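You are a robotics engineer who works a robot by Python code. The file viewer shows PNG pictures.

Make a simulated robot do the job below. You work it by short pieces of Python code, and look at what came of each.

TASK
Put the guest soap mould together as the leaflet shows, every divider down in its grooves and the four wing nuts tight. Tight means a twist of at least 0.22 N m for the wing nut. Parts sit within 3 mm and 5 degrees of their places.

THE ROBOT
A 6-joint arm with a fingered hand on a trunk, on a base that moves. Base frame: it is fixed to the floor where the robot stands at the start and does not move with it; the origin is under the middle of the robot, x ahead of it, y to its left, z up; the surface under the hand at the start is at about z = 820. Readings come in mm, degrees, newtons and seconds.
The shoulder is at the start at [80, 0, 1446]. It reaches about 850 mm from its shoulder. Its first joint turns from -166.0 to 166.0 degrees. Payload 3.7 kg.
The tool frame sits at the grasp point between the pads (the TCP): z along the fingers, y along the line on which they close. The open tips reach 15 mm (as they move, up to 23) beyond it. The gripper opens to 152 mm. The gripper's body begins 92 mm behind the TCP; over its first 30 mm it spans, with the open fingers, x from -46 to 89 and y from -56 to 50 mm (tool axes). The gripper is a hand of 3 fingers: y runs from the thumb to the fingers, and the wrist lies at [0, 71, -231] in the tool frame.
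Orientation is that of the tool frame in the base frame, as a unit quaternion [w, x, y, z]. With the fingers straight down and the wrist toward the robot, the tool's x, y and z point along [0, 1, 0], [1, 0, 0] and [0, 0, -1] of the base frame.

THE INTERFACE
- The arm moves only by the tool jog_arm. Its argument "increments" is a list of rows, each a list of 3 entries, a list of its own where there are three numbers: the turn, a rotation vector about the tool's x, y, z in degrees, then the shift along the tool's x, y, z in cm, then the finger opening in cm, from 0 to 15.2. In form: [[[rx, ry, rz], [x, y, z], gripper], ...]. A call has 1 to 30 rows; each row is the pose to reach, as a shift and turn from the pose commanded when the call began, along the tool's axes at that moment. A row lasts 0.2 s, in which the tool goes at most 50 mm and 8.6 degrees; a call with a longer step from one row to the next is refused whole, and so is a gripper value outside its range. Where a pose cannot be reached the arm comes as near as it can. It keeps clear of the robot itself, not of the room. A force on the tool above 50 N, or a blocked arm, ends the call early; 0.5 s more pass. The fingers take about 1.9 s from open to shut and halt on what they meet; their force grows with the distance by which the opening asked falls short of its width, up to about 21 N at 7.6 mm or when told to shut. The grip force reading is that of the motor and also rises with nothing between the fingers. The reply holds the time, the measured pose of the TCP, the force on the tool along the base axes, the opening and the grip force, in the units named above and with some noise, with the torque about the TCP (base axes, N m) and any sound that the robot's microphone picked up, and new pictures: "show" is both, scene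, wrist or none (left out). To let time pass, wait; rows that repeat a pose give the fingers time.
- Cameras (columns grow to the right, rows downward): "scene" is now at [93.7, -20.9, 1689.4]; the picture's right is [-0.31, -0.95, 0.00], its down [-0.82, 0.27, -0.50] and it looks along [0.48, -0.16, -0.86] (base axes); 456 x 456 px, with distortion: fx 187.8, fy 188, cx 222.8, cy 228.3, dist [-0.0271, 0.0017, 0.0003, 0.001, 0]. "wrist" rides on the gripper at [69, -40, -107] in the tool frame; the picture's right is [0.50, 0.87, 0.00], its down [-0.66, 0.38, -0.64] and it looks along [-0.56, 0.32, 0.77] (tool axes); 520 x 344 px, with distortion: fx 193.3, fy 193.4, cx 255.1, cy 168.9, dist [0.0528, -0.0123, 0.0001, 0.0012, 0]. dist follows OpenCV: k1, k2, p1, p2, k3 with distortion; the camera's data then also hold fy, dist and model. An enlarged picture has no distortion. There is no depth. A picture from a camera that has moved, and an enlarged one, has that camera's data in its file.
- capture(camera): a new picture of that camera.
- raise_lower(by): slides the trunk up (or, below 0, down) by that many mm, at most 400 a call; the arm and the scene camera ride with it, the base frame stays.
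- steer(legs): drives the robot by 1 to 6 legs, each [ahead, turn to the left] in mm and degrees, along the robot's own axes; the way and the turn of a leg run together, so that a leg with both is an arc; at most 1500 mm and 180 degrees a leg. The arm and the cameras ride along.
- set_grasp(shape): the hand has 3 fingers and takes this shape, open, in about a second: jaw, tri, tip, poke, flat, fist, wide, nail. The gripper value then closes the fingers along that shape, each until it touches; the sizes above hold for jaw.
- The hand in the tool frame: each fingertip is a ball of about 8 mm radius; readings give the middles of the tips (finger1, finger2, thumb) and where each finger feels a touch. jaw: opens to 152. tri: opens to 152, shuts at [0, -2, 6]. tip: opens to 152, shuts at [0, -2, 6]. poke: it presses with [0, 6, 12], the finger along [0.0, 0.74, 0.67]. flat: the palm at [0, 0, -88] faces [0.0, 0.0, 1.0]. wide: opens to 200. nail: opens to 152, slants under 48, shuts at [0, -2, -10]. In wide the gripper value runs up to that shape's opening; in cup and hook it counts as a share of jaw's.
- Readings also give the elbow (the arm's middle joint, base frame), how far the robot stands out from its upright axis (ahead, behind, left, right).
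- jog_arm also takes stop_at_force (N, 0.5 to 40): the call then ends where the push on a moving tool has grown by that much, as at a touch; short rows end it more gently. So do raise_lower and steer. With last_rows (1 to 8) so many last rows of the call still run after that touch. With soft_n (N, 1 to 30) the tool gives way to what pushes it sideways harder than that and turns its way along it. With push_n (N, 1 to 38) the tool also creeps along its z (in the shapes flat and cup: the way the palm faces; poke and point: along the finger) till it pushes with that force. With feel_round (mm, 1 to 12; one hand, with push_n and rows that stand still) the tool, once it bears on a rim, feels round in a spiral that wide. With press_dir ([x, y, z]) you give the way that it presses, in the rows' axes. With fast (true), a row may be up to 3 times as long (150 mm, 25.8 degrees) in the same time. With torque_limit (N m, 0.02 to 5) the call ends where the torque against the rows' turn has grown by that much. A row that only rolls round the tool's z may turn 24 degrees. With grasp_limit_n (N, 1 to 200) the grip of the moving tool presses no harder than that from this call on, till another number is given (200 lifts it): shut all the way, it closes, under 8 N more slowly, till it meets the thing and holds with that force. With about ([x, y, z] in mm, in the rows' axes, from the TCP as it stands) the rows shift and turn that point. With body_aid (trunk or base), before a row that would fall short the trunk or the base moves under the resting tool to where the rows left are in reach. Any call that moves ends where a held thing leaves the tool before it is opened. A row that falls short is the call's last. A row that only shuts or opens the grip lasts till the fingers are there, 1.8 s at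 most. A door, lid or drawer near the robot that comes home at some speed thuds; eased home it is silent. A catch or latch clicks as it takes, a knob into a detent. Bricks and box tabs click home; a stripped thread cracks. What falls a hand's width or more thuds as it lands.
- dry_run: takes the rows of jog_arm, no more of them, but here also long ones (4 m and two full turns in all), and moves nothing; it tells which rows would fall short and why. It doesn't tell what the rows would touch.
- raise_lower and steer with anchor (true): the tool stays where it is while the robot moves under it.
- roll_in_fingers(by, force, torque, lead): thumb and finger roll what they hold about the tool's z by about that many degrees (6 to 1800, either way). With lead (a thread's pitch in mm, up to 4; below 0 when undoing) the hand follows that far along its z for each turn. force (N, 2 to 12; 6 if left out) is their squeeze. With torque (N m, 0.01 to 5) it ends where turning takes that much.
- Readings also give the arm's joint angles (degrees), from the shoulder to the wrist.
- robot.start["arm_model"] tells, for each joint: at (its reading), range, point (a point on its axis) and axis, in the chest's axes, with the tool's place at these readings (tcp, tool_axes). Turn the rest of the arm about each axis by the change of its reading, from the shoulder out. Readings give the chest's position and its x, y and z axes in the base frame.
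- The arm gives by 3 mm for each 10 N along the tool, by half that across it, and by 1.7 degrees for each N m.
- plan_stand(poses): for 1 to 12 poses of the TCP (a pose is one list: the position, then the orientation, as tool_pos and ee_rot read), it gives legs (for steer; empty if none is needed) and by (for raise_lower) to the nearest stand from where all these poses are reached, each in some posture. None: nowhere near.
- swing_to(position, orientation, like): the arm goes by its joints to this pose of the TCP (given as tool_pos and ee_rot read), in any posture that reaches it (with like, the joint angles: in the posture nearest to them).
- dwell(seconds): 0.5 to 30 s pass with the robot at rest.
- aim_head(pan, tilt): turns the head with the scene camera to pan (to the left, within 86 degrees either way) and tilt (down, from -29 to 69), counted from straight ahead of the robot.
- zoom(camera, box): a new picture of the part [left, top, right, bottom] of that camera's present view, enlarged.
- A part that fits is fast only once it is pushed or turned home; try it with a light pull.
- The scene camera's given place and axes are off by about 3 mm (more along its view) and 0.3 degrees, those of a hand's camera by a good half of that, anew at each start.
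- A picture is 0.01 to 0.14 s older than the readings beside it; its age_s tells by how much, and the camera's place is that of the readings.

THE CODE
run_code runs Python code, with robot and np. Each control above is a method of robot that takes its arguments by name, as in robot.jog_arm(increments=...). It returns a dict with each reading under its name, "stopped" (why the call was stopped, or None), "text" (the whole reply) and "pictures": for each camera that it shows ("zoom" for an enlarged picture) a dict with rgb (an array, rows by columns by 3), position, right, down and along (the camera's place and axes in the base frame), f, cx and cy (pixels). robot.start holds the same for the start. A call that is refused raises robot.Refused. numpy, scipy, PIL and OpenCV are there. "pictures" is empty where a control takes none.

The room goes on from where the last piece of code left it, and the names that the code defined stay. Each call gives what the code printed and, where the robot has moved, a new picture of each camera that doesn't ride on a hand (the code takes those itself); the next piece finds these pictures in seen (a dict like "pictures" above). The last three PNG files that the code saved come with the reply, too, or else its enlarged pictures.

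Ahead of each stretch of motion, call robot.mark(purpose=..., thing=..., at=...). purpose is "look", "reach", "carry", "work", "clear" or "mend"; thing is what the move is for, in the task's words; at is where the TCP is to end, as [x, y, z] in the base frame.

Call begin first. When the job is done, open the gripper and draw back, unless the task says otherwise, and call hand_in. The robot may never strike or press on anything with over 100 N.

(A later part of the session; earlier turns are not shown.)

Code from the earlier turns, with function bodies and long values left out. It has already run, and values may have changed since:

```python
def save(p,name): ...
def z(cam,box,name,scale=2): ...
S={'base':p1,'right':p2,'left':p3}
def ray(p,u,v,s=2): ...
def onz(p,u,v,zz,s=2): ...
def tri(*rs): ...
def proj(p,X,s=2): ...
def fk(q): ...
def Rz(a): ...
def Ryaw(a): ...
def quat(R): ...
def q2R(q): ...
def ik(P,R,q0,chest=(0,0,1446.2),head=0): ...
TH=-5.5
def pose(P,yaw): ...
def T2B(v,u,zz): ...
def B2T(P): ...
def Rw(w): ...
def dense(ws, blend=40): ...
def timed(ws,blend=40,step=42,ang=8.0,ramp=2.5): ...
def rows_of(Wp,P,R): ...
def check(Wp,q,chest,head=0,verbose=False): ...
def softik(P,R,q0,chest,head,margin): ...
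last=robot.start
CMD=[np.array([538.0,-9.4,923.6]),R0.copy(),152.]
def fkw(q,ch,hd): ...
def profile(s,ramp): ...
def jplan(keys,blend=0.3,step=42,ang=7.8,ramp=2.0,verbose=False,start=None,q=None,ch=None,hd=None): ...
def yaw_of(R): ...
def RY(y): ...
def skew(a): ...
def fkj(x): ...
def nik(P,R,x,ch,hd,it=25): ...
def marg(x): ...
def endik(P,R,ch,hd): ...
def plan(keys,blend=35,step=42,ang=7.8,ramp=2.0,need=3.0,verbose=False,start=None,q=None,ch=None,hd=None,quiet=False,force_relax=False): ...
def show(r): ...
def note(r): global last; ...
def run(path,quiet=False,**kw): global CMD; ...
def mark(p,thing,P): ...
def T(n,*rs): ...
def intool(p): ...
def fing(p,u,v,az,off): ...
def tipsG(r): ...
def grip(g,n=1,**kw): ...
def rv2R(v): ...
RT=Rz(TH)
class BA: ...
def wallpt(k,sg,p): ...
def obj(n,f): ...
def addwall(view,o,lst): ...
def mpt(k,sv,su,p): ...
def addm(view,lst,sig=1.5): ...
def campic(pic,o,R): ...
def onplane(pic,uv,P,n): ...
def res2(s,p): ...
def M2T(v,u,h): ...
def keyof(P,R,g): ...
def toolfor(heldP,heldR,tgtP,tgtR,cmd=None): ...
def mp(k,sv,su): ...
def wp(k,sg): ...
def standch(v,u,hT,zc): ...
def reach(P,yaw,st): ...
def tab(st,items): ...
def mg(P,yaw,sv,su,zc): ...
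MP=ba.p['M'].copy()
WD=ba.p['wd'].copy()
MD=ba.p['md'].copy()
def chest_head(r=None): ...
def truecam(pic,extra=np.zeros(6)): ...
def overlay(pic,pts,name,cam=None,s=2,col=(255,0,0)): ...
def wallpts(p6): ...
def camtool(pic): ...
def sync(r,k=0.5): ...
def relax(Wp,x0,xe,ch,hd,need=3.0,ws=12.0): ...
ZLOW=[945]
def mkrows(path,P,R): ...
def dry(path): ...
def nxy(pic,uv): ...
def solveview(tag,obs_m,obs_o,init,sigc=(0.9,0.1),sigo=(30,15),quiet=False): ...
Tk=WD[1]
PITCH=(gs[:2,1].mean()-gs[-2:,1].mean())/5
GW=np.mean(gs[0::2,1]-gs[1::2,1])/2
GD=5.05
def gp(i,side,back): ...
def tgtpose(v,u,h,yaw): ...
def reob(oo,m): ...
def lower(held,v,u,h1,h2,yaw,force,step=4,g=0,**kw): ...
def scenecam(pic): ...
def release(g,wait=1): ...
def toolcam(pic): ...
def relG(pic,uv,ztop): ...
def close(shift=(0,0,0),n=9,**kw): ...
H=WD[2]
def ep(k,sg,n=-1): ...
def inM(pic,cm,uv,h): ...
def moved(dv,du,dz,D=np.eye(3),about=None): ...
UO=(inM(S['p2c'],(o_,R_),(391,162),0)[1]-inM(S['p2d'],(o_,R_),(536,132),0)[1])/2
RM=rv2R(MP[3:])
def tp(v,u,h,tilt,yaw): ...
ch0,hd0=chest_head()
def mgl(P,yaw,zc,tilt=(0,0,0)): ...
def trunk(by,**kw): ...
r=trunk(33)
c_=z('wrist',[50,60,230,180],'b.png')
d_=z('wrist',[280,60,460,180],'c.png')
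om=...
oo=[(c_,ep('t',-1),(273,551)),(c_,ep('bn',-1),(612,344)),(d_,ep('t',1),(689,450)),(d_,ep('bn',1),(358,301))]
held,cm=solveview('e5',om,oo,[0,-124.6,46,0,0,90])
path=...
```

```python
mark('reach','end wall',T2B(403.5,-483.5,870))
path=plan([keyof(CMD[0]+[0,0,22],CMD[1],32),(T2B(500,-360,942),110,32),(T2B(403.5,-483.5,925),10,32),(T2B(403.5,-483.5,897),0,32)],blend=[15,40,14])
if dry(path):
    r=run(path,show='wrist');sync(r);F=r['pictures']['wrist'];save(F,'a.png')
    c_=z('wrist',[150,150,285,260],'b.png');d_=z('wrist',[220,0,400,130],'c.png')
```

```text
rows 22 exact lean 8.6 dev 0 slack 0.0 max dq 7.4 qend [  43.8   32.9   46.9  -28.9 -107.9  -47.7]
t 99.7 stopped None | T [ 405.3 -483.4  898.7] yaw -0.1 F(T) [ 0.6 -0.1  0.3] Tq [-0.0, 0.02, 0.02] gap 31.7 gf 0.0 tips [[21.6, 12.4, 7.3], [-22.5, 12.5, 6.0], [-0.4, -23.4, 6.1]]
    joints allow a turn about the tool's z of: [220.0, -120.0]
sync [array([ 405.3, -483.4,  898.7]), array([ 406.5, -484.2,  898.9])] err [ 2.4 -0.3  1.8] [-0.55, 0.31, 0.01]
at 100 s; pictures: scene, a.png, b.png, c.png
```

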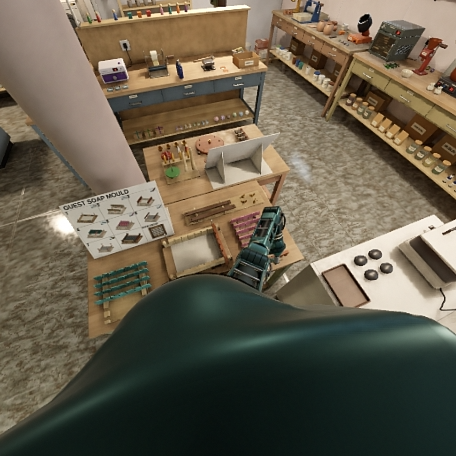

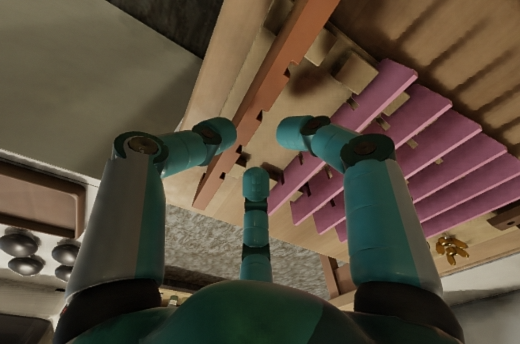

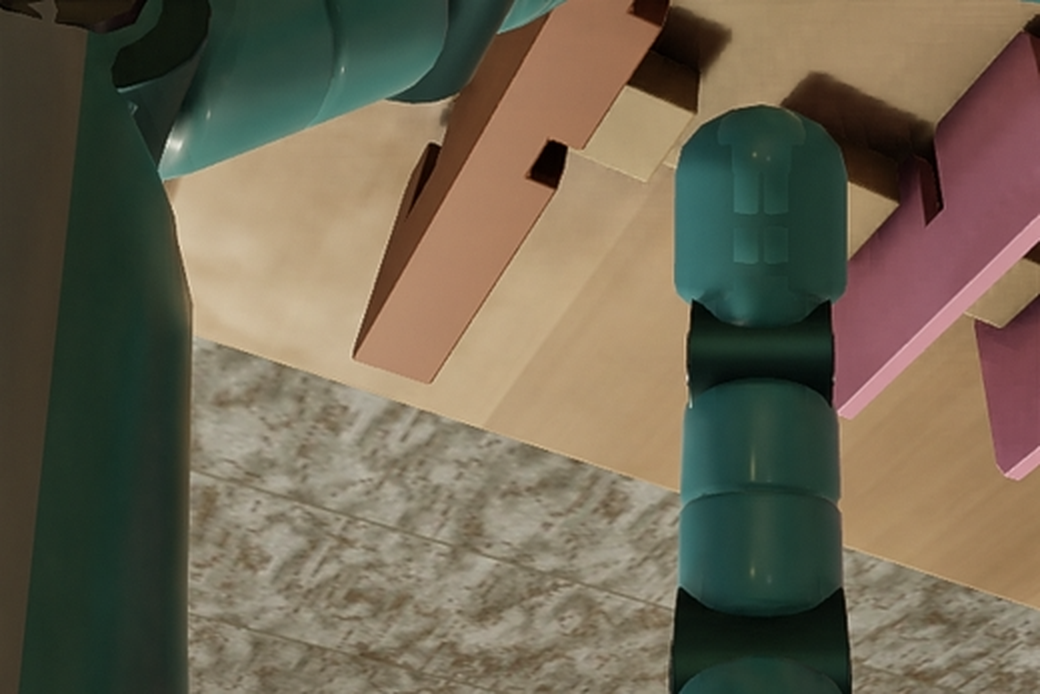

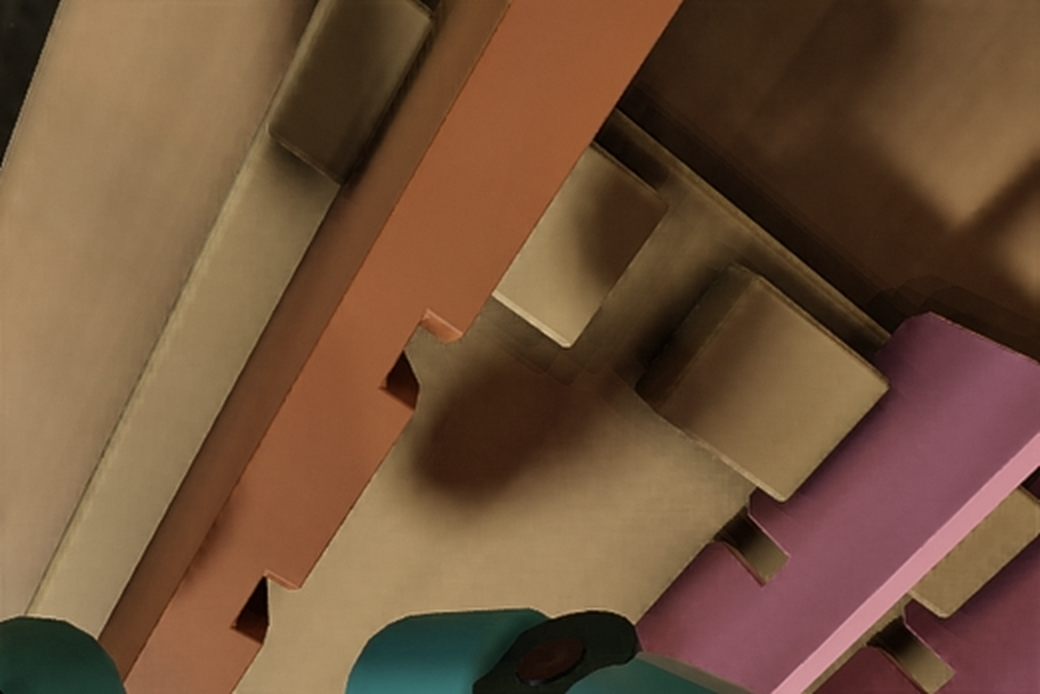

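```python
def eg(i,side,back): return np.array([Tk/2-(GD if back else 0),i*PITCH+side*GW,0])
pts=[(d_,eg(1.5,1,1),(427,310)),(d_,eg(1.5,-1,1),(379,389)),(d_,eg(.5,1,1),(265,571)),(d_,eg(.5,-1,1),(232,628)),(c_,eg(-1.5,-1,1),(527,177)),(c_,ep('t',-1),(353,358)),(c_,ep('t',-1,1),(432,382))]
A=np.array([relG(p,uv,872.8)[0]-X for p,X,uv in pts]);print(A);rel=A.mean(0)
Tn=B2T(CMD[0]);goal=Tn+[rel[0]+6.7,rel[1],rel[2]-3.5];print(goal)
path=plan([(T2B(goal[0],goal[1],goal[2]+19),-0.3,32),(T2B(*goal),-0.3,32)],blend=4,step=10,ramp=1.5)
r=run(path,stop_at_force=5)
if not r['stopped']:
    r=close((1,0,0),n=11,grasp_limit_n=14);save(r['pictures']['wrist'],'a.png')
```

```text
[[ -9.7   1.  -26.1]
 [ -9.5   0.9 -26.1]
 [ -9.5   0.7 -26.1]
 [ -9.2   1.  -26.1]
 [ -8.9   1.1 -26.1]
 [ -9.2   0.9 -26.1]
 [ -8.8   1.6 -26.1]]
[ 402.2 -482.6  868.3]
rows 5 exact lean 0.2 dev 0 slack 4.5 max dq 4.7 qend [ 43.8  36.7  33.  -27.6 -99.  -42.5]
t 101.6 stopped None | T [ 403.6 -483.1  868.2] yaw 0.2 F(T) [ 0.8 -0.5  0.5] Tq [-0.02, -0.02, 0.0] gap 31.7 gf 0.1 tips [[21.6, 12.4, 7.3], [-22.5, 12.5, 6.0], [-0.4, -23.4, 6.1]]
    joints allow a turn about the tool's z of: [10.0, -120.0]
t 104.7 stopped None | T [ 403.8 -482.6  868.5] yaw 0.2 F(T) [-1.9 -0.6 -0.1] Tq [-0.01, 0.07, 0.0] gap 18.1 gf 14.0 tips [[8.9, 5.0, 3.8], [-9.0, 6.2, 4.8], [-0.7, -19.8, 6.2]]
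    mean force: [-1.69, -0.3, 0.06] | touch: [[8.4, -1.2, 4.1], [-9.1, 0.0, 3.6], [0.2, -14.9, 6.0]] | joints allow a turn about the tool's z of: [10.0, -120.0]
[[8.780127018922194, 5.2076260936815055, 3.8], [0.8693575034635197, -10.894228634059948, 4.8], [-17.497302994931886, 9.293782217350891, 6.2]]
at 105 s; pictures: scene, a.png
```

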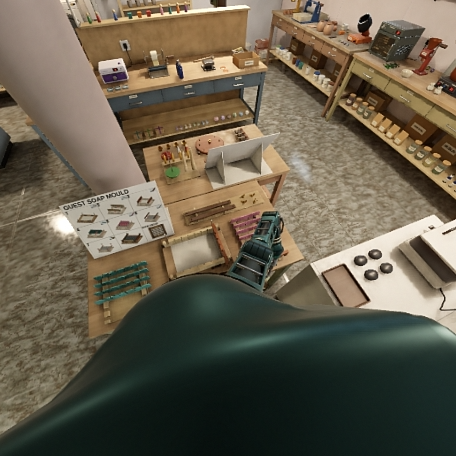

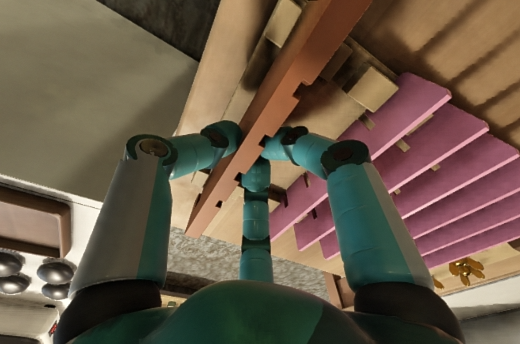

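```python
sync(r,0.4);Tn=B2T(CMD[0])
OBS=[(M2T(sv*124.6,su*124.6,0),(4,4),MP[2]+67.6) for sv in (1,-1) for su in (1,-1)]+[(M2T(sv*90.3,0,0),(7,146),MP[2]+46.4) for sv in (1,-1)]+[(M2T(0,-124.6,0),(110,7),MP[2]+46.4),(np.array([568,-485,0]),(98,88),867),(np.array([528,197,0]),(62,123),867)]
def clear(path,half,depth,along,obs=None):
    """least gap between a held plate's lower edge (along a tool-frame direction) and the things below"""
    out=[]
    for p,R,g in path:
        pts=np.array([B2T(p+R@(np.array(along)*s+np.array([0,0,depth]))) for s in np.linspace(-half,half,31)]);m=1e3
        for c,(a,b),top in (obs or OBS):
            k=(np.abs(pts[:,0]-c[0])<a+16)&(np.abs(pts[:,1]-c[1])<b+16)
            if k.any(): m=min(m,(pts[k,2]-top).min())
        out.append(int(min(m,99)))
    return out
tg=M2T(0,124.6-7.7,46.4+50)
ZLOW[0]=925
path=plan([(T2B(Tn[0]-1.5,Tn[1],885),0,0),(T2B(Tn[0]+4,Tn[1],925),0,0),(T2B(Tn[0]+40,Tn[1]+30,975),-8,0),(T2B(tg[0]+10,tg[1]-20,975),-88,0),(T2B(*tg),-89.8,0)],blend=[5,15,30,18],step=34,ramp=2.5,verbose=True)
print(clear(path,110,42,(1,0,0)),dry(path))
```

```text
sync [array([ 403.8, -482.6,  868.5]), array([ 403.8, -482.6,  870. ])] err [0.7 0.  0.9] [-0.09, 0.17, 0.51]
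[ 403.  -482.9  875. ] 0 lean 0.2 0 [  43.7   35.9   36.   -27.9 -101.2  -43.7]
[ 406.9 -486.1  893.6] -1 lean 1.2 0 [  43.7   36.7   38.7  -28.1 -105.5  -45.1]
[ 424.7 -492.7  920.9] -3 lean 1.9 0 [  42.9   40.8   36.7  -27.3 -109.1  -44.2]
[ 447.8 -491.9  945.3] -5 lean 2.5 0 [  41.4   46.1   31.3  -25.2 -111.3  -40.9]
[ 471.9 -481.2  962.3] -8 lean 3.0 0 [  39.3   51.2   24.4  -21.6 -112.   -35.3]
[ 490.8 -457.9  968.7] -13 lean 3.8 0 [  36.7   54.9   17.5  -16.7 -112.   -27.5]
[ 505.7 -426.8  969.4] -19 lean 4.7 0 [  33.8   57.2   12.   -10.8 -112.   -18. ]
[ 521.4 -393.9  969. ] -26 lean 5.1 0 [  30.6   58.3    8.9   -4.  -112.    -7.1]
[ 538.5 -360.5  969.1] -34 lean 5.5 0 [  27.2   58.6    8.     3.2 -112.     4.6]
[ 551.4 -324.   968.4] -42 lean 7.0 0 [  23.7   58.2    8.4   10.5 -112.    16.8]
[ 564.9 -287.7  968.2] -50 lean 8.5 0 [  20.    56.8   11.3   17.6 -112.    29.3]
[ 579.  -251.8  968.1] -57 lean 9.5 0 [  16.4   54.1   17.3   24.2 -112.    41.5]
[ 590.6 -215.9  968.3] -63 lean 9.8 0 [  12.7   50.3   26.    29.9 -112.    53.4]
[ 596.1 -180.2  969.4] -68 lean 9.6 0 [   9.1   45.6   36.5   34.6 -112.    64.4]
[ 596.3 -146.2  970.9] -72 lean 8.5 0 [   5.6   40.5   47.6   38.  -111.2   74.2]
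[ 594.2 -114.8  971.9] -76 lean 6.3 0 [   2.3   35.4   58.1   40.3 -108.9   82.6]
[588.6 -87.6 969. ] -81 lean 3.6 0 [  -0.7   30.5   66.9   41.3 -105.1   89.1]
[573.8 -67.9 955.7] -85 lean 2.1 0 [  -3.1   25.3   73.1   41.2 -100.5   93.7]
[559.9 -57.  941.5] -88 lean 1.0 0 [ -4.8  21.1  76.9  40.6 -96.3  96.5]
[554.3 -52.7 934.4] -90 lean 0.0 0 [ -5.6  18.9  78.9  40.  -93.7  97.8]
rows 20 relaxed lean 9.8 dev 70 slack 0.0 max dq 12.4 qend [ -5.6  18.9  78.9  40.  -93.7  97.8]
[99, 99, 99, 38, 49, 54, 55, 44, 42, 39, 32, 29, 29, 31, 33, 37, 37, 4, -7, -13] True
at 105 s; pictures: scene
```

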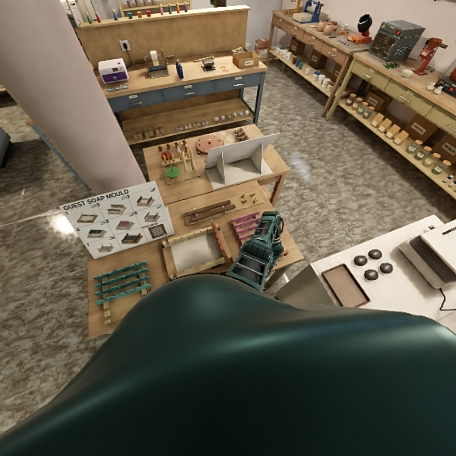

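```python
tg=M2T(0,124.6-7.7,117)
ZLOW[0]=925
mark('carry','end wall',T2B(tg[0],tg[1],880))
path=plan([(T2B(Tn[0]-1.5,Tn[1],885),0.2,0),(T2B(Tn[0]-1.5,Tn[1],925),0.2,0),(T2B(Tn[0]+40,Tn[1]+30,972),-8,0),(T2B(tg[0]+8,tg[1]-30,972),-85,0),(T2B(*tg),-89.8,0)],blend=[5,15,30,18],step=32,ramp=3)
cl=clear(path,110,42,(1,0,0));print(cl,[B2T(p[0]) for p in path[:4]])
if min(cl)>4 and dry(path):
    r=run(path,show='wrist');sync(r);F=r['pictures']['wrist'];save(F,'a.png')
    c_=z('wrist',[160,150,310,250],'b.png');d_=z('wrist',[200,0,410,140],'c.png')
```

```text
rows 20 relaxed lean 9.1 dev 70 slack 0.0 max dq 12.6 qend [ -5.6  19.1  83.1  40.3 -97.  100.6]
[99, 99, 99, 99, 45, 51, 52, 43, 40, 37, 31, 27, 26, 28, 30, 34, 36, 12, 8, 7] [array([ 402.8, -482.6,  874. ]), array([ 404.1, -484.9,  889.7]), array([ 412.4, -490.9,  915.1]), array([ 434.6, -493.5,  938.6])]
t 109.2 stopped None | T [555.7 -52.1 956. ] yaw -90.0 F(T) [-0.3 -0.4 -0.9] Tq [-0.01, -0.01, -0.03] gap 19.3 gf 14.1 tips [[8.9, 5.0, 3.8], [-8.8, 5.4, 3.4], [-0.2, -18.9, 5.7]]
    touch: [[9.5, -0.6, 4.0], [-9.4, -0.6, 5.6], [-0.7, -14.0, 6.0]] | joints allow a turn about the tool's z of: [70.0, -30.0]
sync [array([555.7, -52.1, 956. ]), array([556.7, -51.9, 955.6])] err [1.9 0.8 0.8] [0.36, 0.08, -0.16]
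at 109 s; pictures: scene, a.png, b.png, c.png
```

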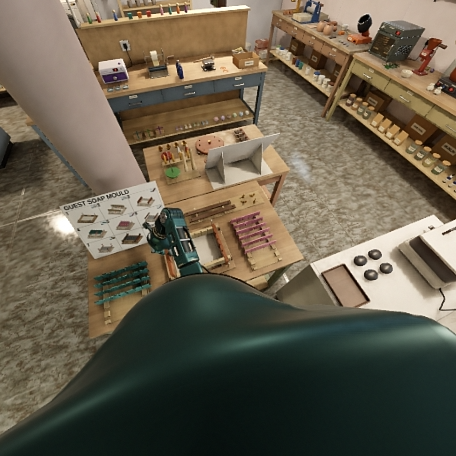

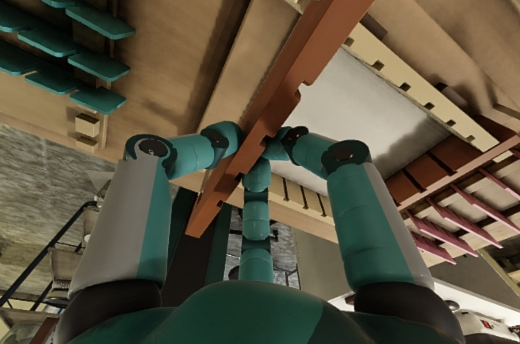

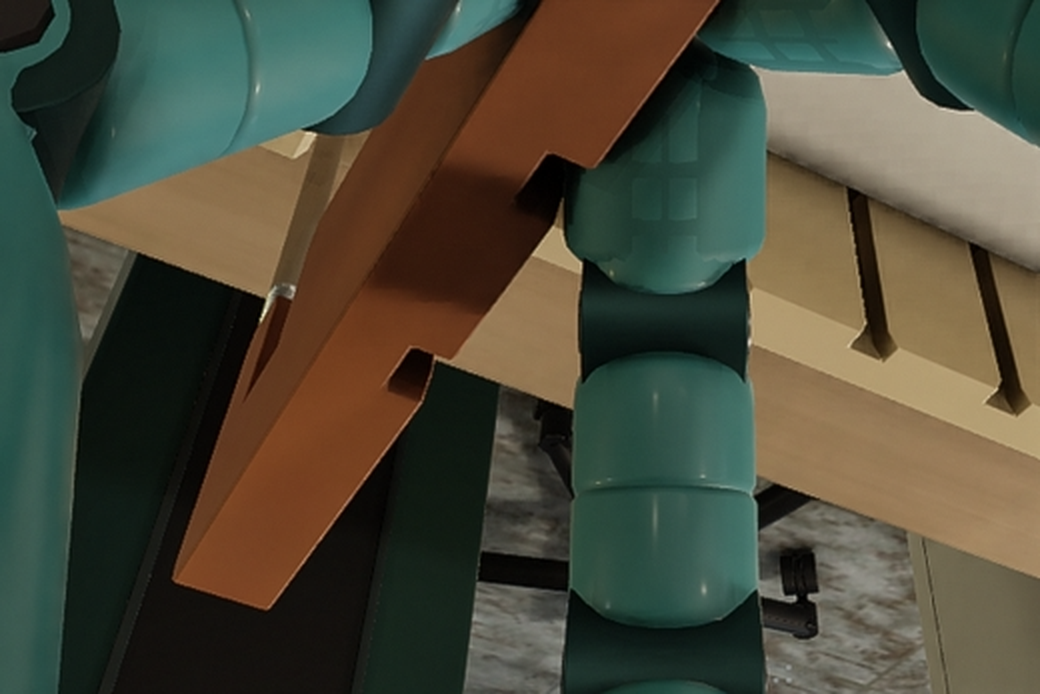

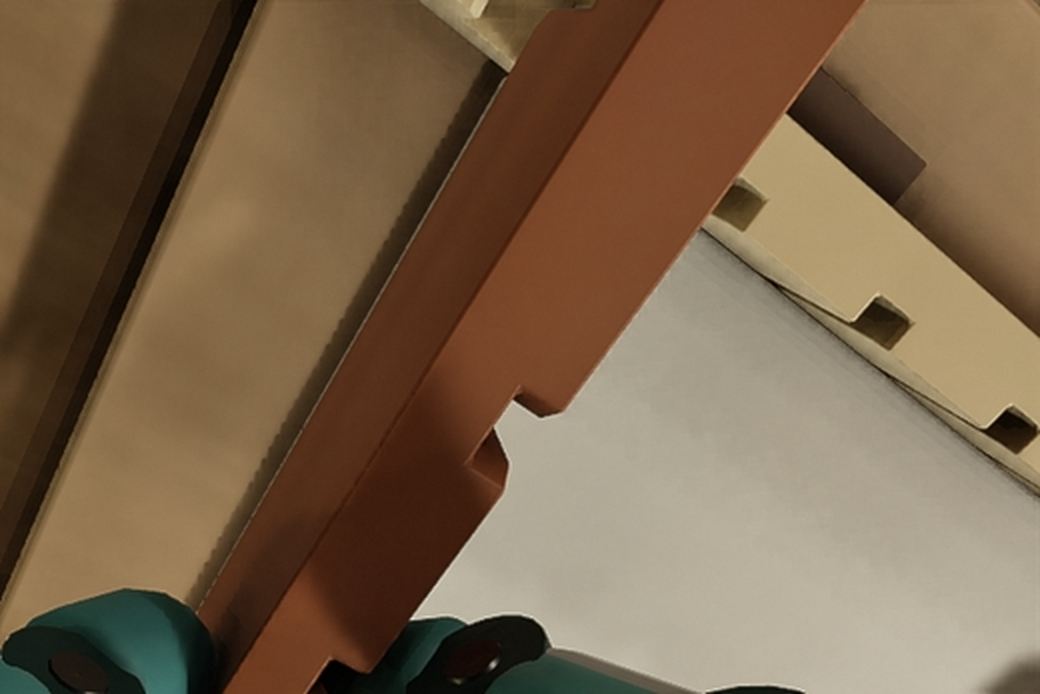

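```python
WOFF={1:(90.2,0.3),-1:(-90.2,-0.8)}
def lg(sv,i,side,back): return np.array([WOFF[sv][0]-sv*(Tk/2-(GD if back else 0)),WOFF[sv][1]+i*PITCH+side*GW,H])
LG=[lg(sv,i,s,b) for sv in (1,-1) for i in np.arange(-2.5,3) for s in (1,-1) for b in (0,1)]
def auto(pic,uvs,cands=None):
    cands=np.array(LG if cands is None else cands);q=truecam(pic);X=np.array([M2T(*c) for c in cands]);uv=proj(q,X);uv[(X-q['position'])@q['along']<10]=1e6
    out=[]
    for p in uvs:
        d=np.linalg.norm(uv-p,axis=1);j=np.argsort(d);out.append((pic,cands[j[0]],p))
        if d[j[1]]<1.6*d[j[0]]: print('  ambiguous',p,cands[j[0]],d[j[:2]].round())
    return out
om=[(d_,lg(1,2.5,1,1),(739,176)),(d_,lg(1,2.5,-1,1),(769,200)),(d_,lg(1,1.5,1,1),(879,293)),(d_,lg(1,1.5,-1,1),(915,321)),(d_,lg(1,1.5,-1,0),(891,351)),(d_,lg(1,.5,1,1),(1011,404))]+auto(c_,[(849,347),(882,361),(984,403),(1017,417)],[x for x in LG if abs(x[0])>86])
print([o[1] for o in om[6:]])
oo=[(d_,eg(1.5,1,1),(520,386)),(d_,eg(1.5,-1,1),(469,463)),(d_,eg(1.5,1,0),(563,411)),(d_,eg(1.5,-1,0),(505,490)),(d_,eg(.5,1,1),(330,658)),(c_,eg(-.5,1,1),(549,152)),(c_,eg(-.5,-1,1),(514,203)),(c_,eg(-1.5,1,1),(412,347)),(c_,eg(-1.5,-1,1),(385,388)),(c_,ep('t',-1),(174,580)),(c_,ep('t',-1,1),(269,609)),
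(d_,(-Tk/2,0,0),(660,0),(0,1,0)),(d_,(Tk/2,0,0),(866,0),(0,1,0)),(d_,(-Tk/2,0,-H),(500,85),(0,1,0)),(d_,(-Tk/2,0,-H),(197,612),(0,1,0)),(c_,ep('no',-1),(246,399))]
held,cm=solveview('f1',om,oo,[0,124.6,120,0,0,-90])
```

```text
[array([-88.6,  20.7,  46.4]), array([-88.6,  11.6,  46.4]), array([-88.6, -13.2,  46.4]), array([-88.6, -22.3,  46.4])]
f1 cam [0.08, 0.68, -1.48, -0.2, 0.19, -0.3] 
  obj in mould [3.13, 124.44, 124.96] tilt [-0.73, -0.77, 0.45] sd [0.29, 0.28, 0.52, 0.25, 0.19, 0.1] rms 2.03 bad [(0, [-7.2, -7.7]), (7, [3.0, 1.2]), (11, [-3.7, 1.9]), (14, [1.6, -2.9]), (16, [-3.7, 2.8])]
at 109 s; pictures: none, as the robot has not moved
```

```python
held,cm=solveview('f1',om[1:],oo,[0,124.6,120,0,0,-90])
S['f1c'],S['f1d']=c_,d_;oo_f=oo
def goto(held,v,u,hs,yaw,step=12,g=0,**kw):
    ks=[keyof(*toolfor(*held,*tgtpose(v,u,h,yaw)),g) for h in hs]
    path=plan(ks,blend=4,step=step,ang=2.5,ramp=1.5);return run(path,show='wrist',**kw)
r=goto(held,0,124.4,[112,75],-90.33,stop_at_force=5)
F=r['pictures']['wrist'];save(F,'a.png')
c_=z('wrist',[160,150,310,250],'b.png');d_=z('wrist',[200,0,410,140],'c.png')
```

```text
f1 cam [0.5, 0.48, -1.28, -0.23, 0.13, -0.26] 
  obj in mould [3.25, 124.17, 124.73] tilt [-0.73, -0.73, 0.39] sd [0.29, 0.26, 0.51, 0.24, 0.19, 0.1] rms 1.42 bad [(6, [2.7, 1.3]), (10, [-3.7, 1.9]), (13, [1.6, -2.9]), (15, [-3.7, 2.8])]
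rows 6 exact lean 1.2 dev 0 slack 16.0 max dq 2.6 qend [ -5.1  19.2  71.2  40.9 -88.4  93.8]
t 111.8 stopped None | T [552.8 -53.2 906.4] yaw -90.5 F(T) [ 0.  -0.2 -1.4] Tq [0.0, -0.02, 0.02] gap 19.3 gf 14.1 tips [[8.0, 5.3, 2.3], [-7.2, 4.7, 3.5], [-0.1, -20.2, 5.9]]
    touch: [[8.1, -0.8, 6.5], [-8.3, -1.2, 6.6], [0.1, -15.1, 5.4]] | joints allow a turn about the tool's z of: [70.0, -80.0]
at 112 s; pictures: scene, a.png, b.png, c.png
```

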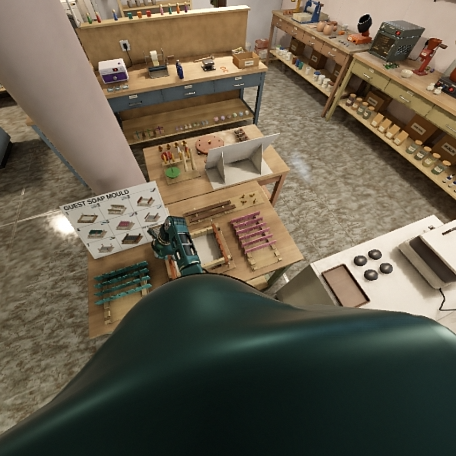

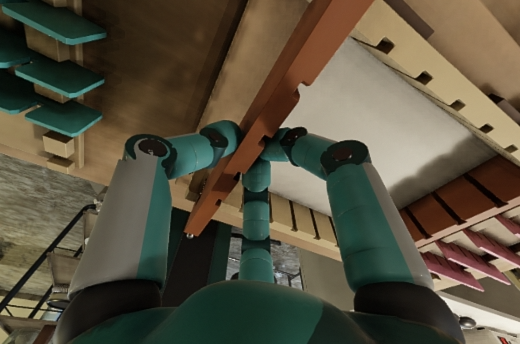

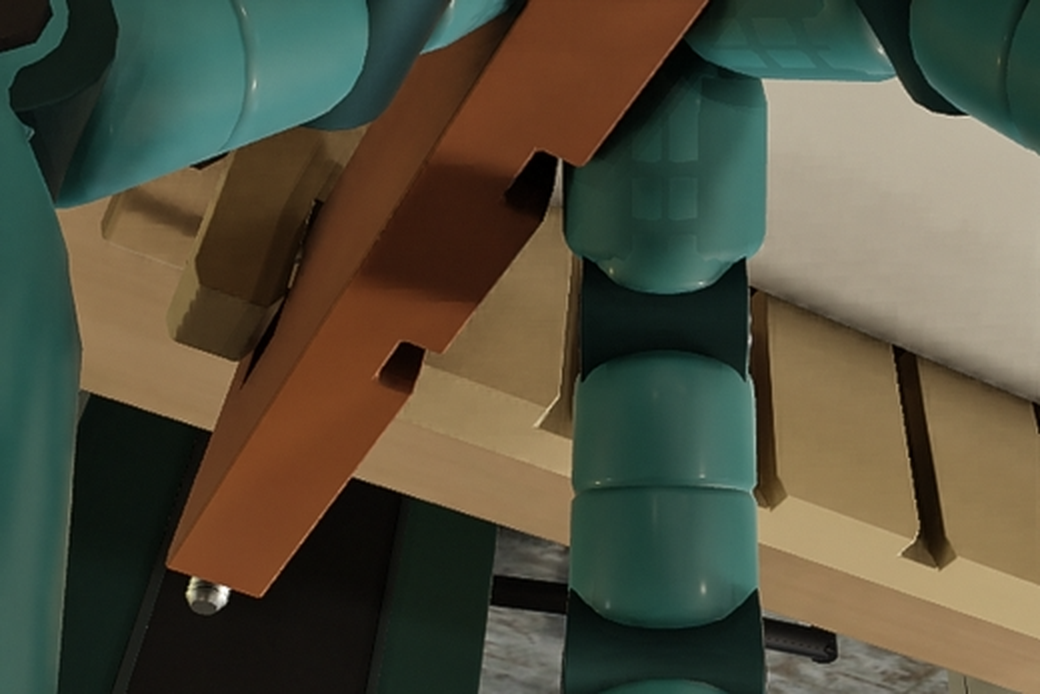

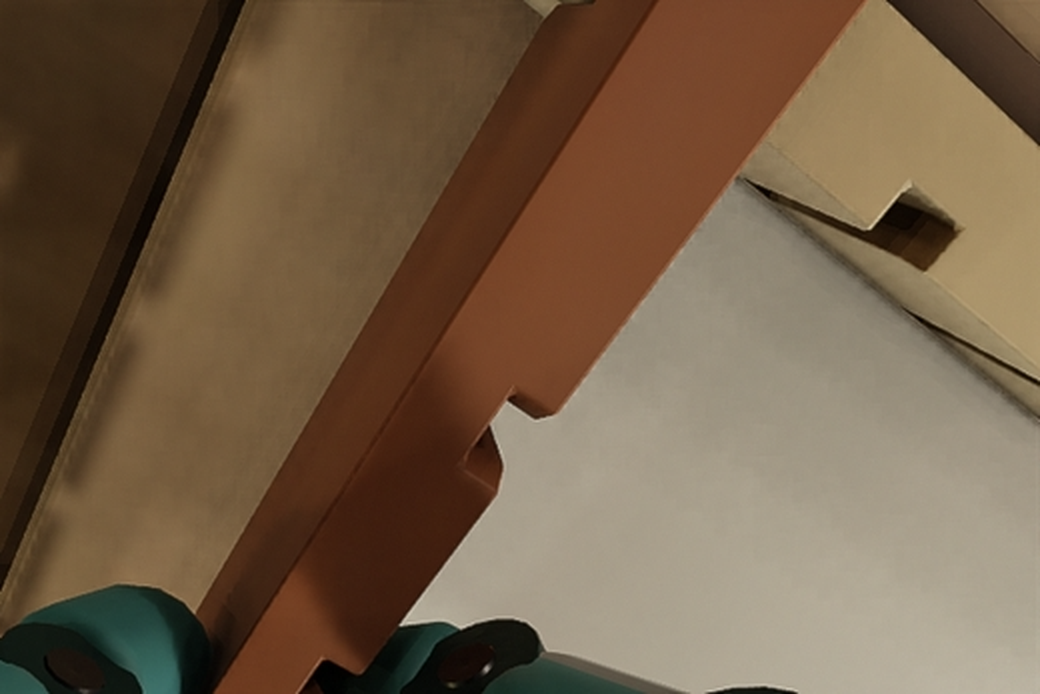

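```python
def ear(sv,su,outer,inner_face): return np.array([WOFF[sv][0]-sv*(Tk/2 if inner_face else -Tk/2),WOFF[sv][1]+su*(WD[0] if outer else WD[8]),H])
om=[(d_,lg(1,2.5,1,1),(908,179)),(d_,lg(1,2.5,-1,1),(964,230)),(d_,lg(1,2.5,1,0),(866,231)),(d_,lg(1,2.5,-1,0),(925,272)),
(c_,lg(-1,2.5,1,1),(534,427)),(c_,lg(-1,1.5,-1,1),(770,511)),(c_,lg(-1,.5,1,1),(899,555)),(c_,lg(-1,.5,-1,1),(940,571)),(c_,ear(-1,1,1,1),(197,283)),(c_,ear(-1,1,1,0),(172,337)),(c_,ear(-1,1,0,0),(238,360)),(c_,ear(-1,1,0,1),(267,308)),(c_,mp('st',-1,1),(207,606))]
oo=[(d_,eg(1.5,1,1),(513,387)),(d_,eg(1.5,-1,1),(462,464)),(d_,eg(1.5,1,0),(555,413)),(d_,eg(1.5,-1,0),(498,492)),(d_,eg(.5,1,1),(321,657)),(c_,eg(-.5,1,1),(537,149)),(c_,eg(-.5,-1,1),(502,199)),(c_,eg(-1.5,1,1),(402,340)),(c_,eg(-1.5,-1,1),(375,379)),(c_,ep('t',-1),(167,568)),(c_,ep('t',-1,1),(261,597)),
(d_,(-Tk/2,0,0),(655,0),(0,1,0)),(d_,(Tk/2,0,0),(865,0),(0,1,0)),(d_,(-Tk/2,0,-H),(540,22),(0,1,0)),(d_,(-Tk/2,0,-H),(197,610),(0,1,0)),(c_,ep('no',-1),(241,389))]
held,cm=solveview('f2',om,oo,[0,124.6,75,0,0,-90])
for sg in (1,-1): print('ceiling',RM.T@(held[0]+held[1]@np.array([0,sg*90.3,-23])-MP[:3]),'legs',RM.T@(held[0]+held[1]@np.array([0,sg*90.3,-H])-MP[:3]))
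```

```text
f2 cam [1.39, 0.46, -1.1, -0.19, 0.14, -0.39] 
  obj in mould [-0.63, 124.62, 75.12] tilt [-1.47, -0.93, -0.18] sd [0.2, 0.18, 0.36, 0.22, 0.19, 0.09] rms 2.16 bad [(2, [1.9, -3.5]), (6, [-4.2, 0.5]), (7, [-2.7, 0.0]), (8, [5.1, 1.7]), (9, [2.9, 1.8]), (12, [-6.7, -7.2]), (14, [-4.2, 2.1]), (19, [-2.9, 2.5])]
ceiling [ 90.  123.8  53.6] legs [ 90.4 123.2  30.2]
ceiling [-90.5 124.3  50.7] legs [-90.2 123.7  27.3]
at 112 s; pictures: none, as the robot has not moved
```

```python
def omf():
    return [(d_,lg(1,2.5,1,1),(908,179)),(d_,lg(1,2.5,-1,1),(964,230)),(d_,lg(1,2.5,1,0),(866,231)),(d_,lg(1,2.5,-1,0),(925,272)),
(c_,lg(-1,2.5,1,1),(534,427)),(c_,lg(-1,1.5,-1,1),(770,511)),(c_,lg(-1,.5,1,1),(899,555)),(c_,lg(-1,.5,-1,1),(940,571)),(c_,ear(-1,1,1,1),(197,283)),(c_,ear(-1,1,1,0),(172,337)),(c_,ear(-1,1,0,0),(238,360)),(c_,ear(-1,1,0,1),(267,308)),(c_,mp('st',-1,1),(207,606))]
for A_,B_ in [((90.2,0.3),(-90.2,0.3)),((90.2,0.5),(-89.6,0.4)),((90.2,0.8),(-89.6,-0.1)),((90.6,0),(-89.6,0.4))]:
    WOFF={1:A_,-1:B_};print(WOFF)
    held,cm=solveview('f2',omf(),oo,[0,124.6,75,0,0,-90],sigc=(1.2,0.12))
    print('   rel to notches',[(RM.T@(held[0]+held[1]@np.array([0,sg*90.3,-23])-MP[:3]))[1]-124.6-WOFF[sg][1] for sg in (1,-1)])
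```

```text
{1: (90.2, 0.3), -1: (-90.2, 0.3)}
f2 cam [1.12, 0.71, -1.44, -0.04, 0.02, -0.21] 
  obj in mould [-0.6, 125.21, 75.35] tilt [-1.42, -1.07, -0.4] sd [0.19, 0.17, 0.35, 0.22, 0.19, 0.09] rms 1.79 bad [(2, [2.3, -3.1]), (6, [-3.9, 0.0]), (8, [4.2, 1.7]), (12, [-2.2, -5.4]), (14, [-4.2, 2.1]), (19, [-2.9, 2.5])]
   rel to notches [np.float64(-0.8678314331090491), np.float64(0.3535484339466251)]
{1: (90.2, 0.5), -1: (-89.6, 0.4)}
f2 cam [1.12, 0.37, -1.17, -0.06, 0.04, -0.2] 
  obj in mould [-0.54, 125.19, 74.94] tilt [-1.45, -1.06, -0.39] sd [0.19, 0.17, 0.35, 0.21, 0.19, 0.09] rms 1.62 bad [(2, [2.1, -3.0]), (6, [-3.0, 0.1]), (8, [3.7, 1.4]), (12, [-3.0, -3.7]), (14, [-4.2, 2.1]), (19, [-2.9, 2.5])]
   rel to notches [np.float64(-1.0825411993453429), np.float64(0.20268527937998326)]
{1: (90.2, 0.8), -1: (-89.6, -0.1)}
f2 cam [1.1, 0.03, -0.99, -0.18, 0.12, -0.34] 
  obj in mould [-0.54, 125.03, 74.75] tilt [-1.48, -0.95, -0.23] sd [0.21, 0.18, 0.35, 0.22, 0.2, 0.09] rms 1.81 bad [(2, [1.8, -3.3]), (6, [-3.3, 0.4]), (8, [4.3, 1.3]), (12, [-5.1, -4.7]), (14, [-4.2, 2.1]), (19, [-2.9, 2.5])]
   rel to notches [np.float64(-1.3024183380676277), np.float64(0.2733329250630788)]
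{1: (90.6, 0), -1: (-89.6, 0.4)}
f2 cam [1.49, 0.59, -1.62, 0.02, -0.02, -0.13] 
  obj in mould [-0.18, 125.1, 75.32] tilt [-1.41, -1.13, -0.48] sd [0.19, 0.17, 0.35, 0.21, 0.18, 0.09] rms 1.66 bad [(2, [2.4, -2.9]), (6, [-3.4, -0.1]), (8, [3.8, 1.6]), (12, [-2.7, -3.8]), (14, [-4.2, 2.1]), (19, [-2.9, 2.5])]
   rel to notches [np.float64(-0.8105313071328197), np.float64(0.2739222798304638)]
at 112 s; pictures: none, as the robot has not moved
```

```python
WOFF={1:(90.2,0.5),-1:(-89.6,0.4)}
held,cm=solveview('f2',omf(),oo,[0,124.6,75,0,0,-90],sigc=(1.2,0.12),quiet=True)
r=lower(held,0.3,124.9,73,H-3.5,-90,8,step=4)
F=r['pictures']['wrist'];save(F,'a.png')
c_=z('wrist',[160,150,310,250],'b.png');d_=z('wrist',[200,0,410,140],'c.png')
```

```text
rows 10 exact lean 3.0 dev 0 slack 23.4 max dq 2.2 qend [ -4.3  21.8  59.6  42.7 -83.2  87.4]
t 113.8 stopped stopped in row 7: the force on the tool changed by as much as was asked; the commanded pose now lies on the row's line, as far along as the tool got | T [554.9 -54.  893.6] yaw -90.4 F(T) [ 3.8  0.4 -0.5] Tq [-0.0, 0.01, 0.03] gap 19.2 gf 14.2 tips [[6.8, 3.3, 2.5], [-8.3, 4.6, 1.7], [0.4, -21.2, 6.3]]
    touch: [[7.2, -1.0, 7.5], [-7.3, -0.9, 7.9], [0.6, -15.6, 5.5]] | joints allow a turn about the tool's z of: [70.0, -270.0] | stopped in row 7: the force on the tool changed by as much as was asked; the commanded pose now lies on the row's line, as far along as the tool got
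asked to sink 32.2, sank 12.8
at 114 s; pictures: scene, a.png, b.png, c.png
```

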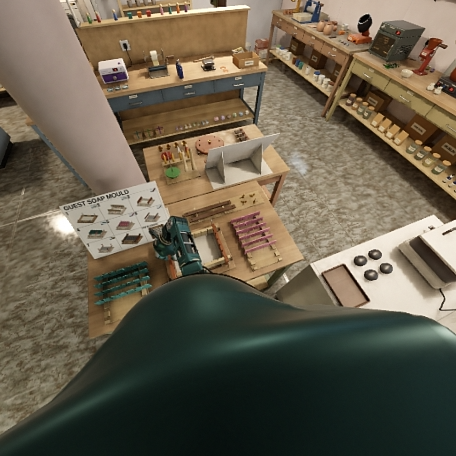

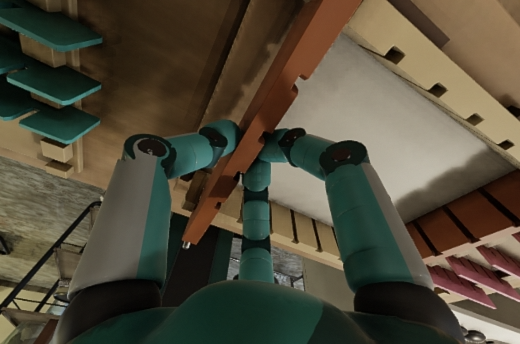

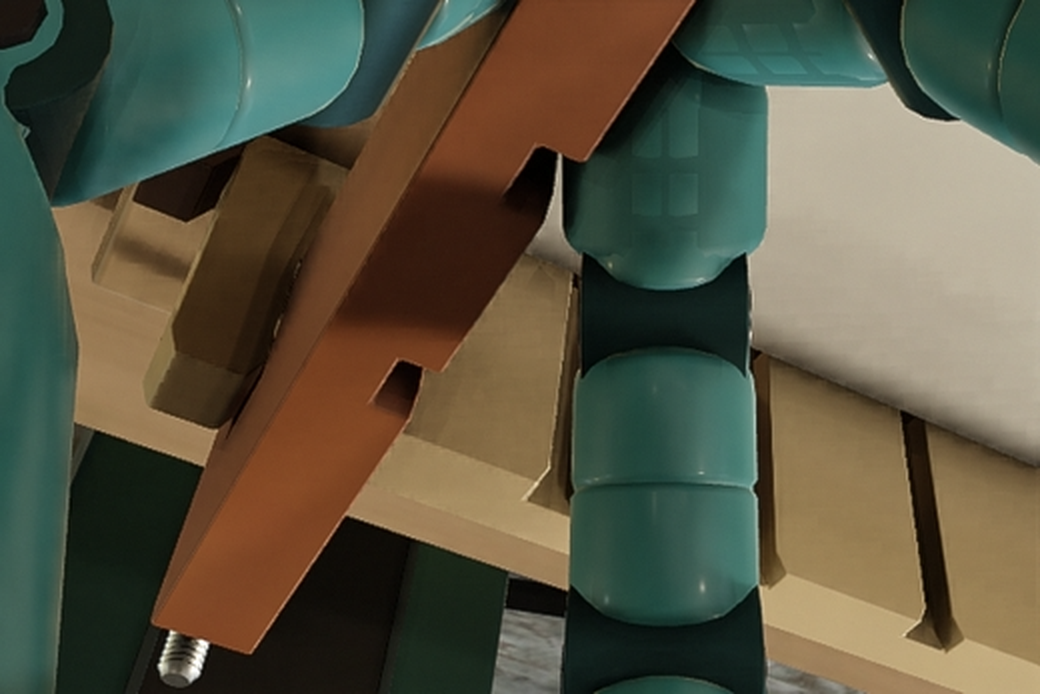

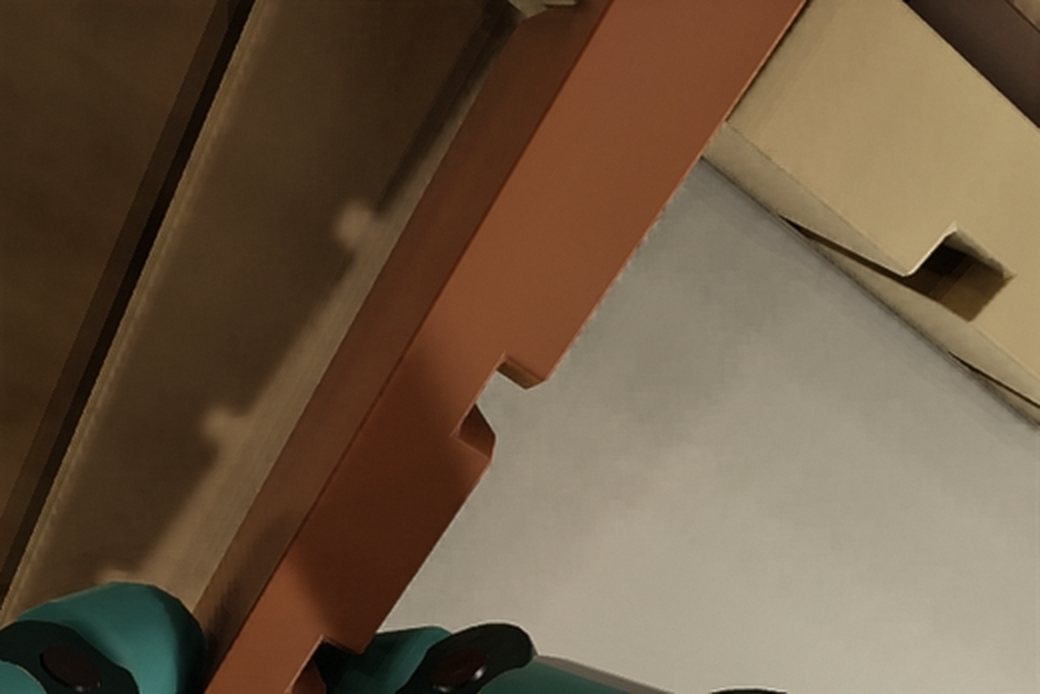

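```python
om=[(d_,lg(1,2.5,1,1),(952,222)),(d_,lg(1,2.5,-1,1),(1016,277)),(d_,lg(1,2.5,1,0),(906,276)),(d_,lg(1,2.5,-1,0),(975,321)),
(c_,lg(-1,2.5,1,1),(524,498)),(c_,lg(-1,1.5,-1,1),(772,587)),(c_,lg(-1,.5,1,1),(904,636)),(c_,lg(-1,.5,-1,1),(949,652)),(c_,ear(-1,1,1,1),(175,351)),(c_,ear(-1,1,1,0),(147,404)),(c_,ear(-1,1,0,0),(218,428)),(c_,ear(-1,1,0,1),(248,375)),(c_,mp('st',-1,1),(177,677))]
oo=[(d_,eg(1.5,1,1),(503,353)),(d_,eg(1.5,-1,1),(451,434)),(d_,eg(1.5,1,0),(547,378)),(d_,eg(1.5,-1,0),(489,463)),(d_,eg(.5,1,1),(321,637)),(c_,eg(-.5,1,1),(537,145)),(c_,eg(-.5,-1,1),(500,198)),(c_,eg(-1.5,1,1),(397,358)),(c_,eg(-1.5,-1,1),(368,402)),(c_,ep('t',-1),(153,623)),(c_,ep('t',-1,1),(252,653)),
(d_,(-Tk/2,0,0),(613,0),(0,1,0)),(d_,(Tk/2,0,0),(807,0),(0,1,0)),(d_,(-Tk/2,0,-H),(515,28),(0,1,0)),(d_,(-Tk/2,0,-H),(194,610),(0,1,0)),(c_,ep('no',-1),(227,440))]
held,cm=solveview('f3',om,oo,[0,124.6,62,0,0,-90],sigc=(1.2,0.12))
for sg in (1,-1): print('ceiling',RM.T@(held[0]+held[1]@np.array([0,sg*90.3,-23])-MP[:3]),'legs',RM.T@(held[0]+held[1]@np.array([0,sg*90.3,-H])-MP[:3]))
z('wrist',[170,170,250,240],'a.png');
```

```text
f3 cam [0.2, 0.53, -1.15, -0.03, -0.01, -0.03] 
  obj in mould [3.52, 125.53, 63.17] tilt [-0.17, 4.49, -0.01] sd [0.17, 0.15, 0.33, 0.21, 0.18, 0.08] rms 1.65 bad [(2, [2.7, -2.4]), (3, [-3.4, 0.6]), (6, [-3.4, -0.4]), (7, [-3.1, -0.1]), (8, [3.1, 0.9]), (9, [3.7, 0.8]), (12, [0.7, -3.2]), (19, [-2.4, 4.5]), (21, [-0.9, 2.6])]
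ceiling [ 91.7 125.4  33.2] legs [ 89.9 125.4   9.9]
ceiling [-88.3 125.5  47.3] legs [-90.1 125.4  24. ]
at 114 s; pictures: a.png
```

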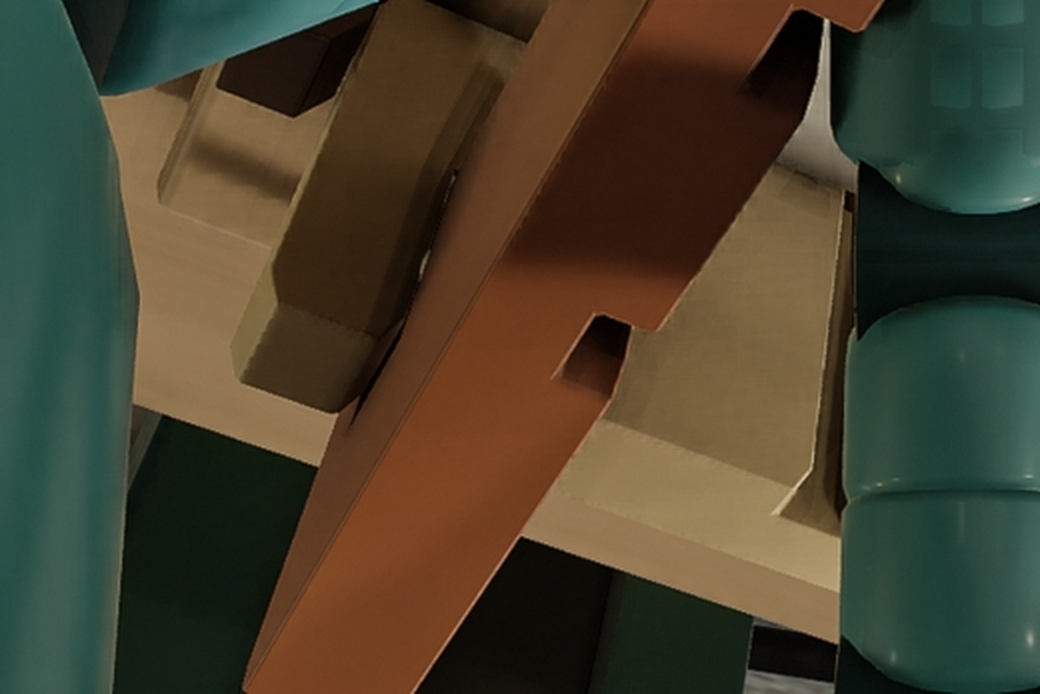

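```python
mark('mend','end wall',T2B(555,-53,878))
D=rv2R([0,-2.5,0]);ab=held[0]+np.array([0,0,-10])
ks=[keyof(*moved(2.2,-0.5,-0.5,np.eye(3)),0),keyof(*moved(1.0,-0.5,-8,D,ab),0)]
path=plan(ks,blend=0.3,step=2.0,ang=1.0,ramp=1.0)
z0=last['tool_pos'][2]
r=run(path,stop_at_force=11,show='wrist');print(z0-r['tool_pos'][2])
F=r['pictures']['wrist'];save(F,'a.png');z('wrist',[160,150,310,250],'b.png');
```

```text
rows 6 exact lean 2.6 dev 0 slack 25.2 max dq 0.6 qend [ -4.4  19.   66.9  42.3 -84.4  88.8]
t 115.5 stopped None | T [553.6 -53.1 885.5] yaw -90.1 F(T) [ 1.2 -0.9 -1.9] Tq [-0.04, -0.09, -0.02] gap 18.8 gf 14.1 tips [[6.8, 3.3, 2.5], [-6.2, 4.1, 1.4], [0.4, -21.2, 6.3]]
    touch: [[6.4, -1.2, 7.0], [-5.5, -1.4, 6.1], [0.1, -15.4, 6.3]] | joints allow a turn about the tool's z of: [70.0, -270.0]
8.100000000000023
at 115 s; pictures: scene, a.png, b.png
```

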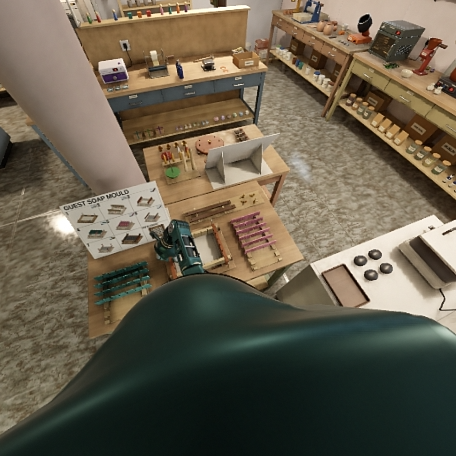

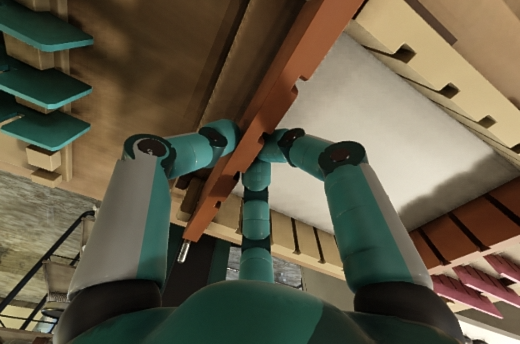

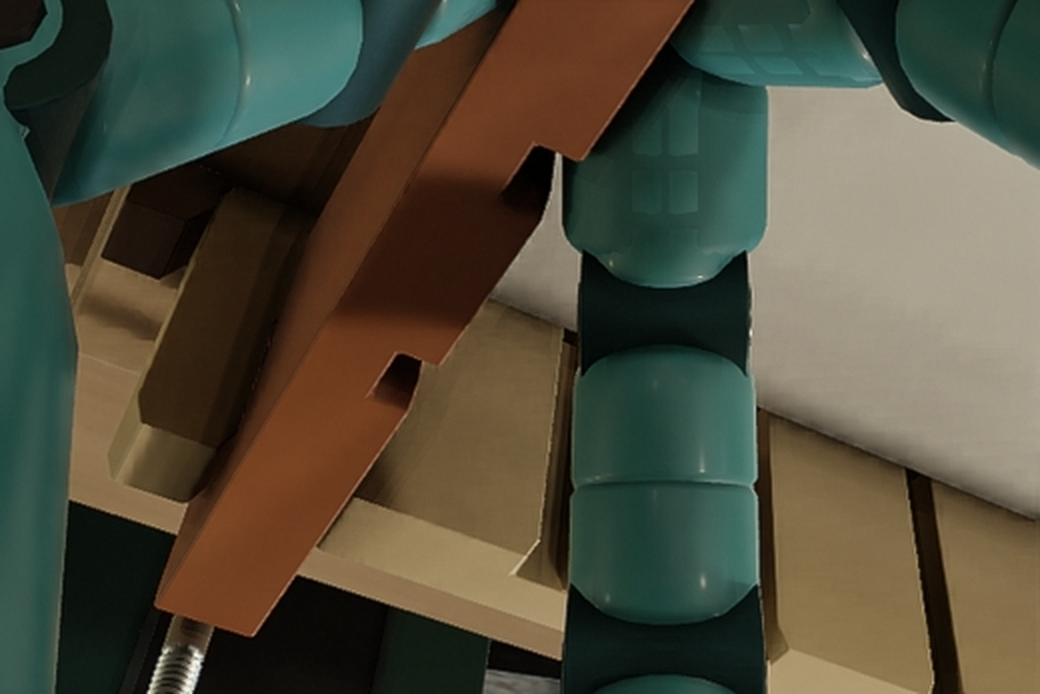

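```python
mark('carry','end wall',T2B(555,-53,876))
D=rv2R([0,-1.0,0])
ks=[keyof(*moved(-0.8,-0.3,-12.5,D),0)]
path=plan(ks,blend=0.3,step=3.0,ang=1.0,ramp=1.0)
z0=last['tool_pos'][2]
r=run(path,stop_at_force=11,show='wrist');print(z0-r['tool_pos'][2])
F=r['pictures']['wrist'];save(F,'a.png');c_=z('wrist',[140,160,290,270],'b.png');d_=z('wrist',[280,0,490,140],'c.png')
```

```text
rows 6 exact lean 2.8 dev 0 slack 27.9 max dq 0.5 qend [ -4.3  18.6  64.7  42.5 -81.7  86.3]
t 117.2 stopped None | T [552.3 -53.7 873.9] yaw -90.0 F(T) [-1.   0.8  0.7] Tq [-0.0, 0.05, 0.01] gap 18.7 gf 13.7 tips [[5.6, 3.8, 1.7], [-6.2, 4.1, 1.4], [0.4, -21.2, 6.3]]
    touch: [[5.8, -0.8, 5.3], [-4.4, -2.1, 4.3], [-0.1, -16.3, 6.9]] | joints allow a turn about the tool's z of: [70.0, -270.0]
11.600000000000023
at 117 s; pictures: scene, a.png, b.png, c.png
```

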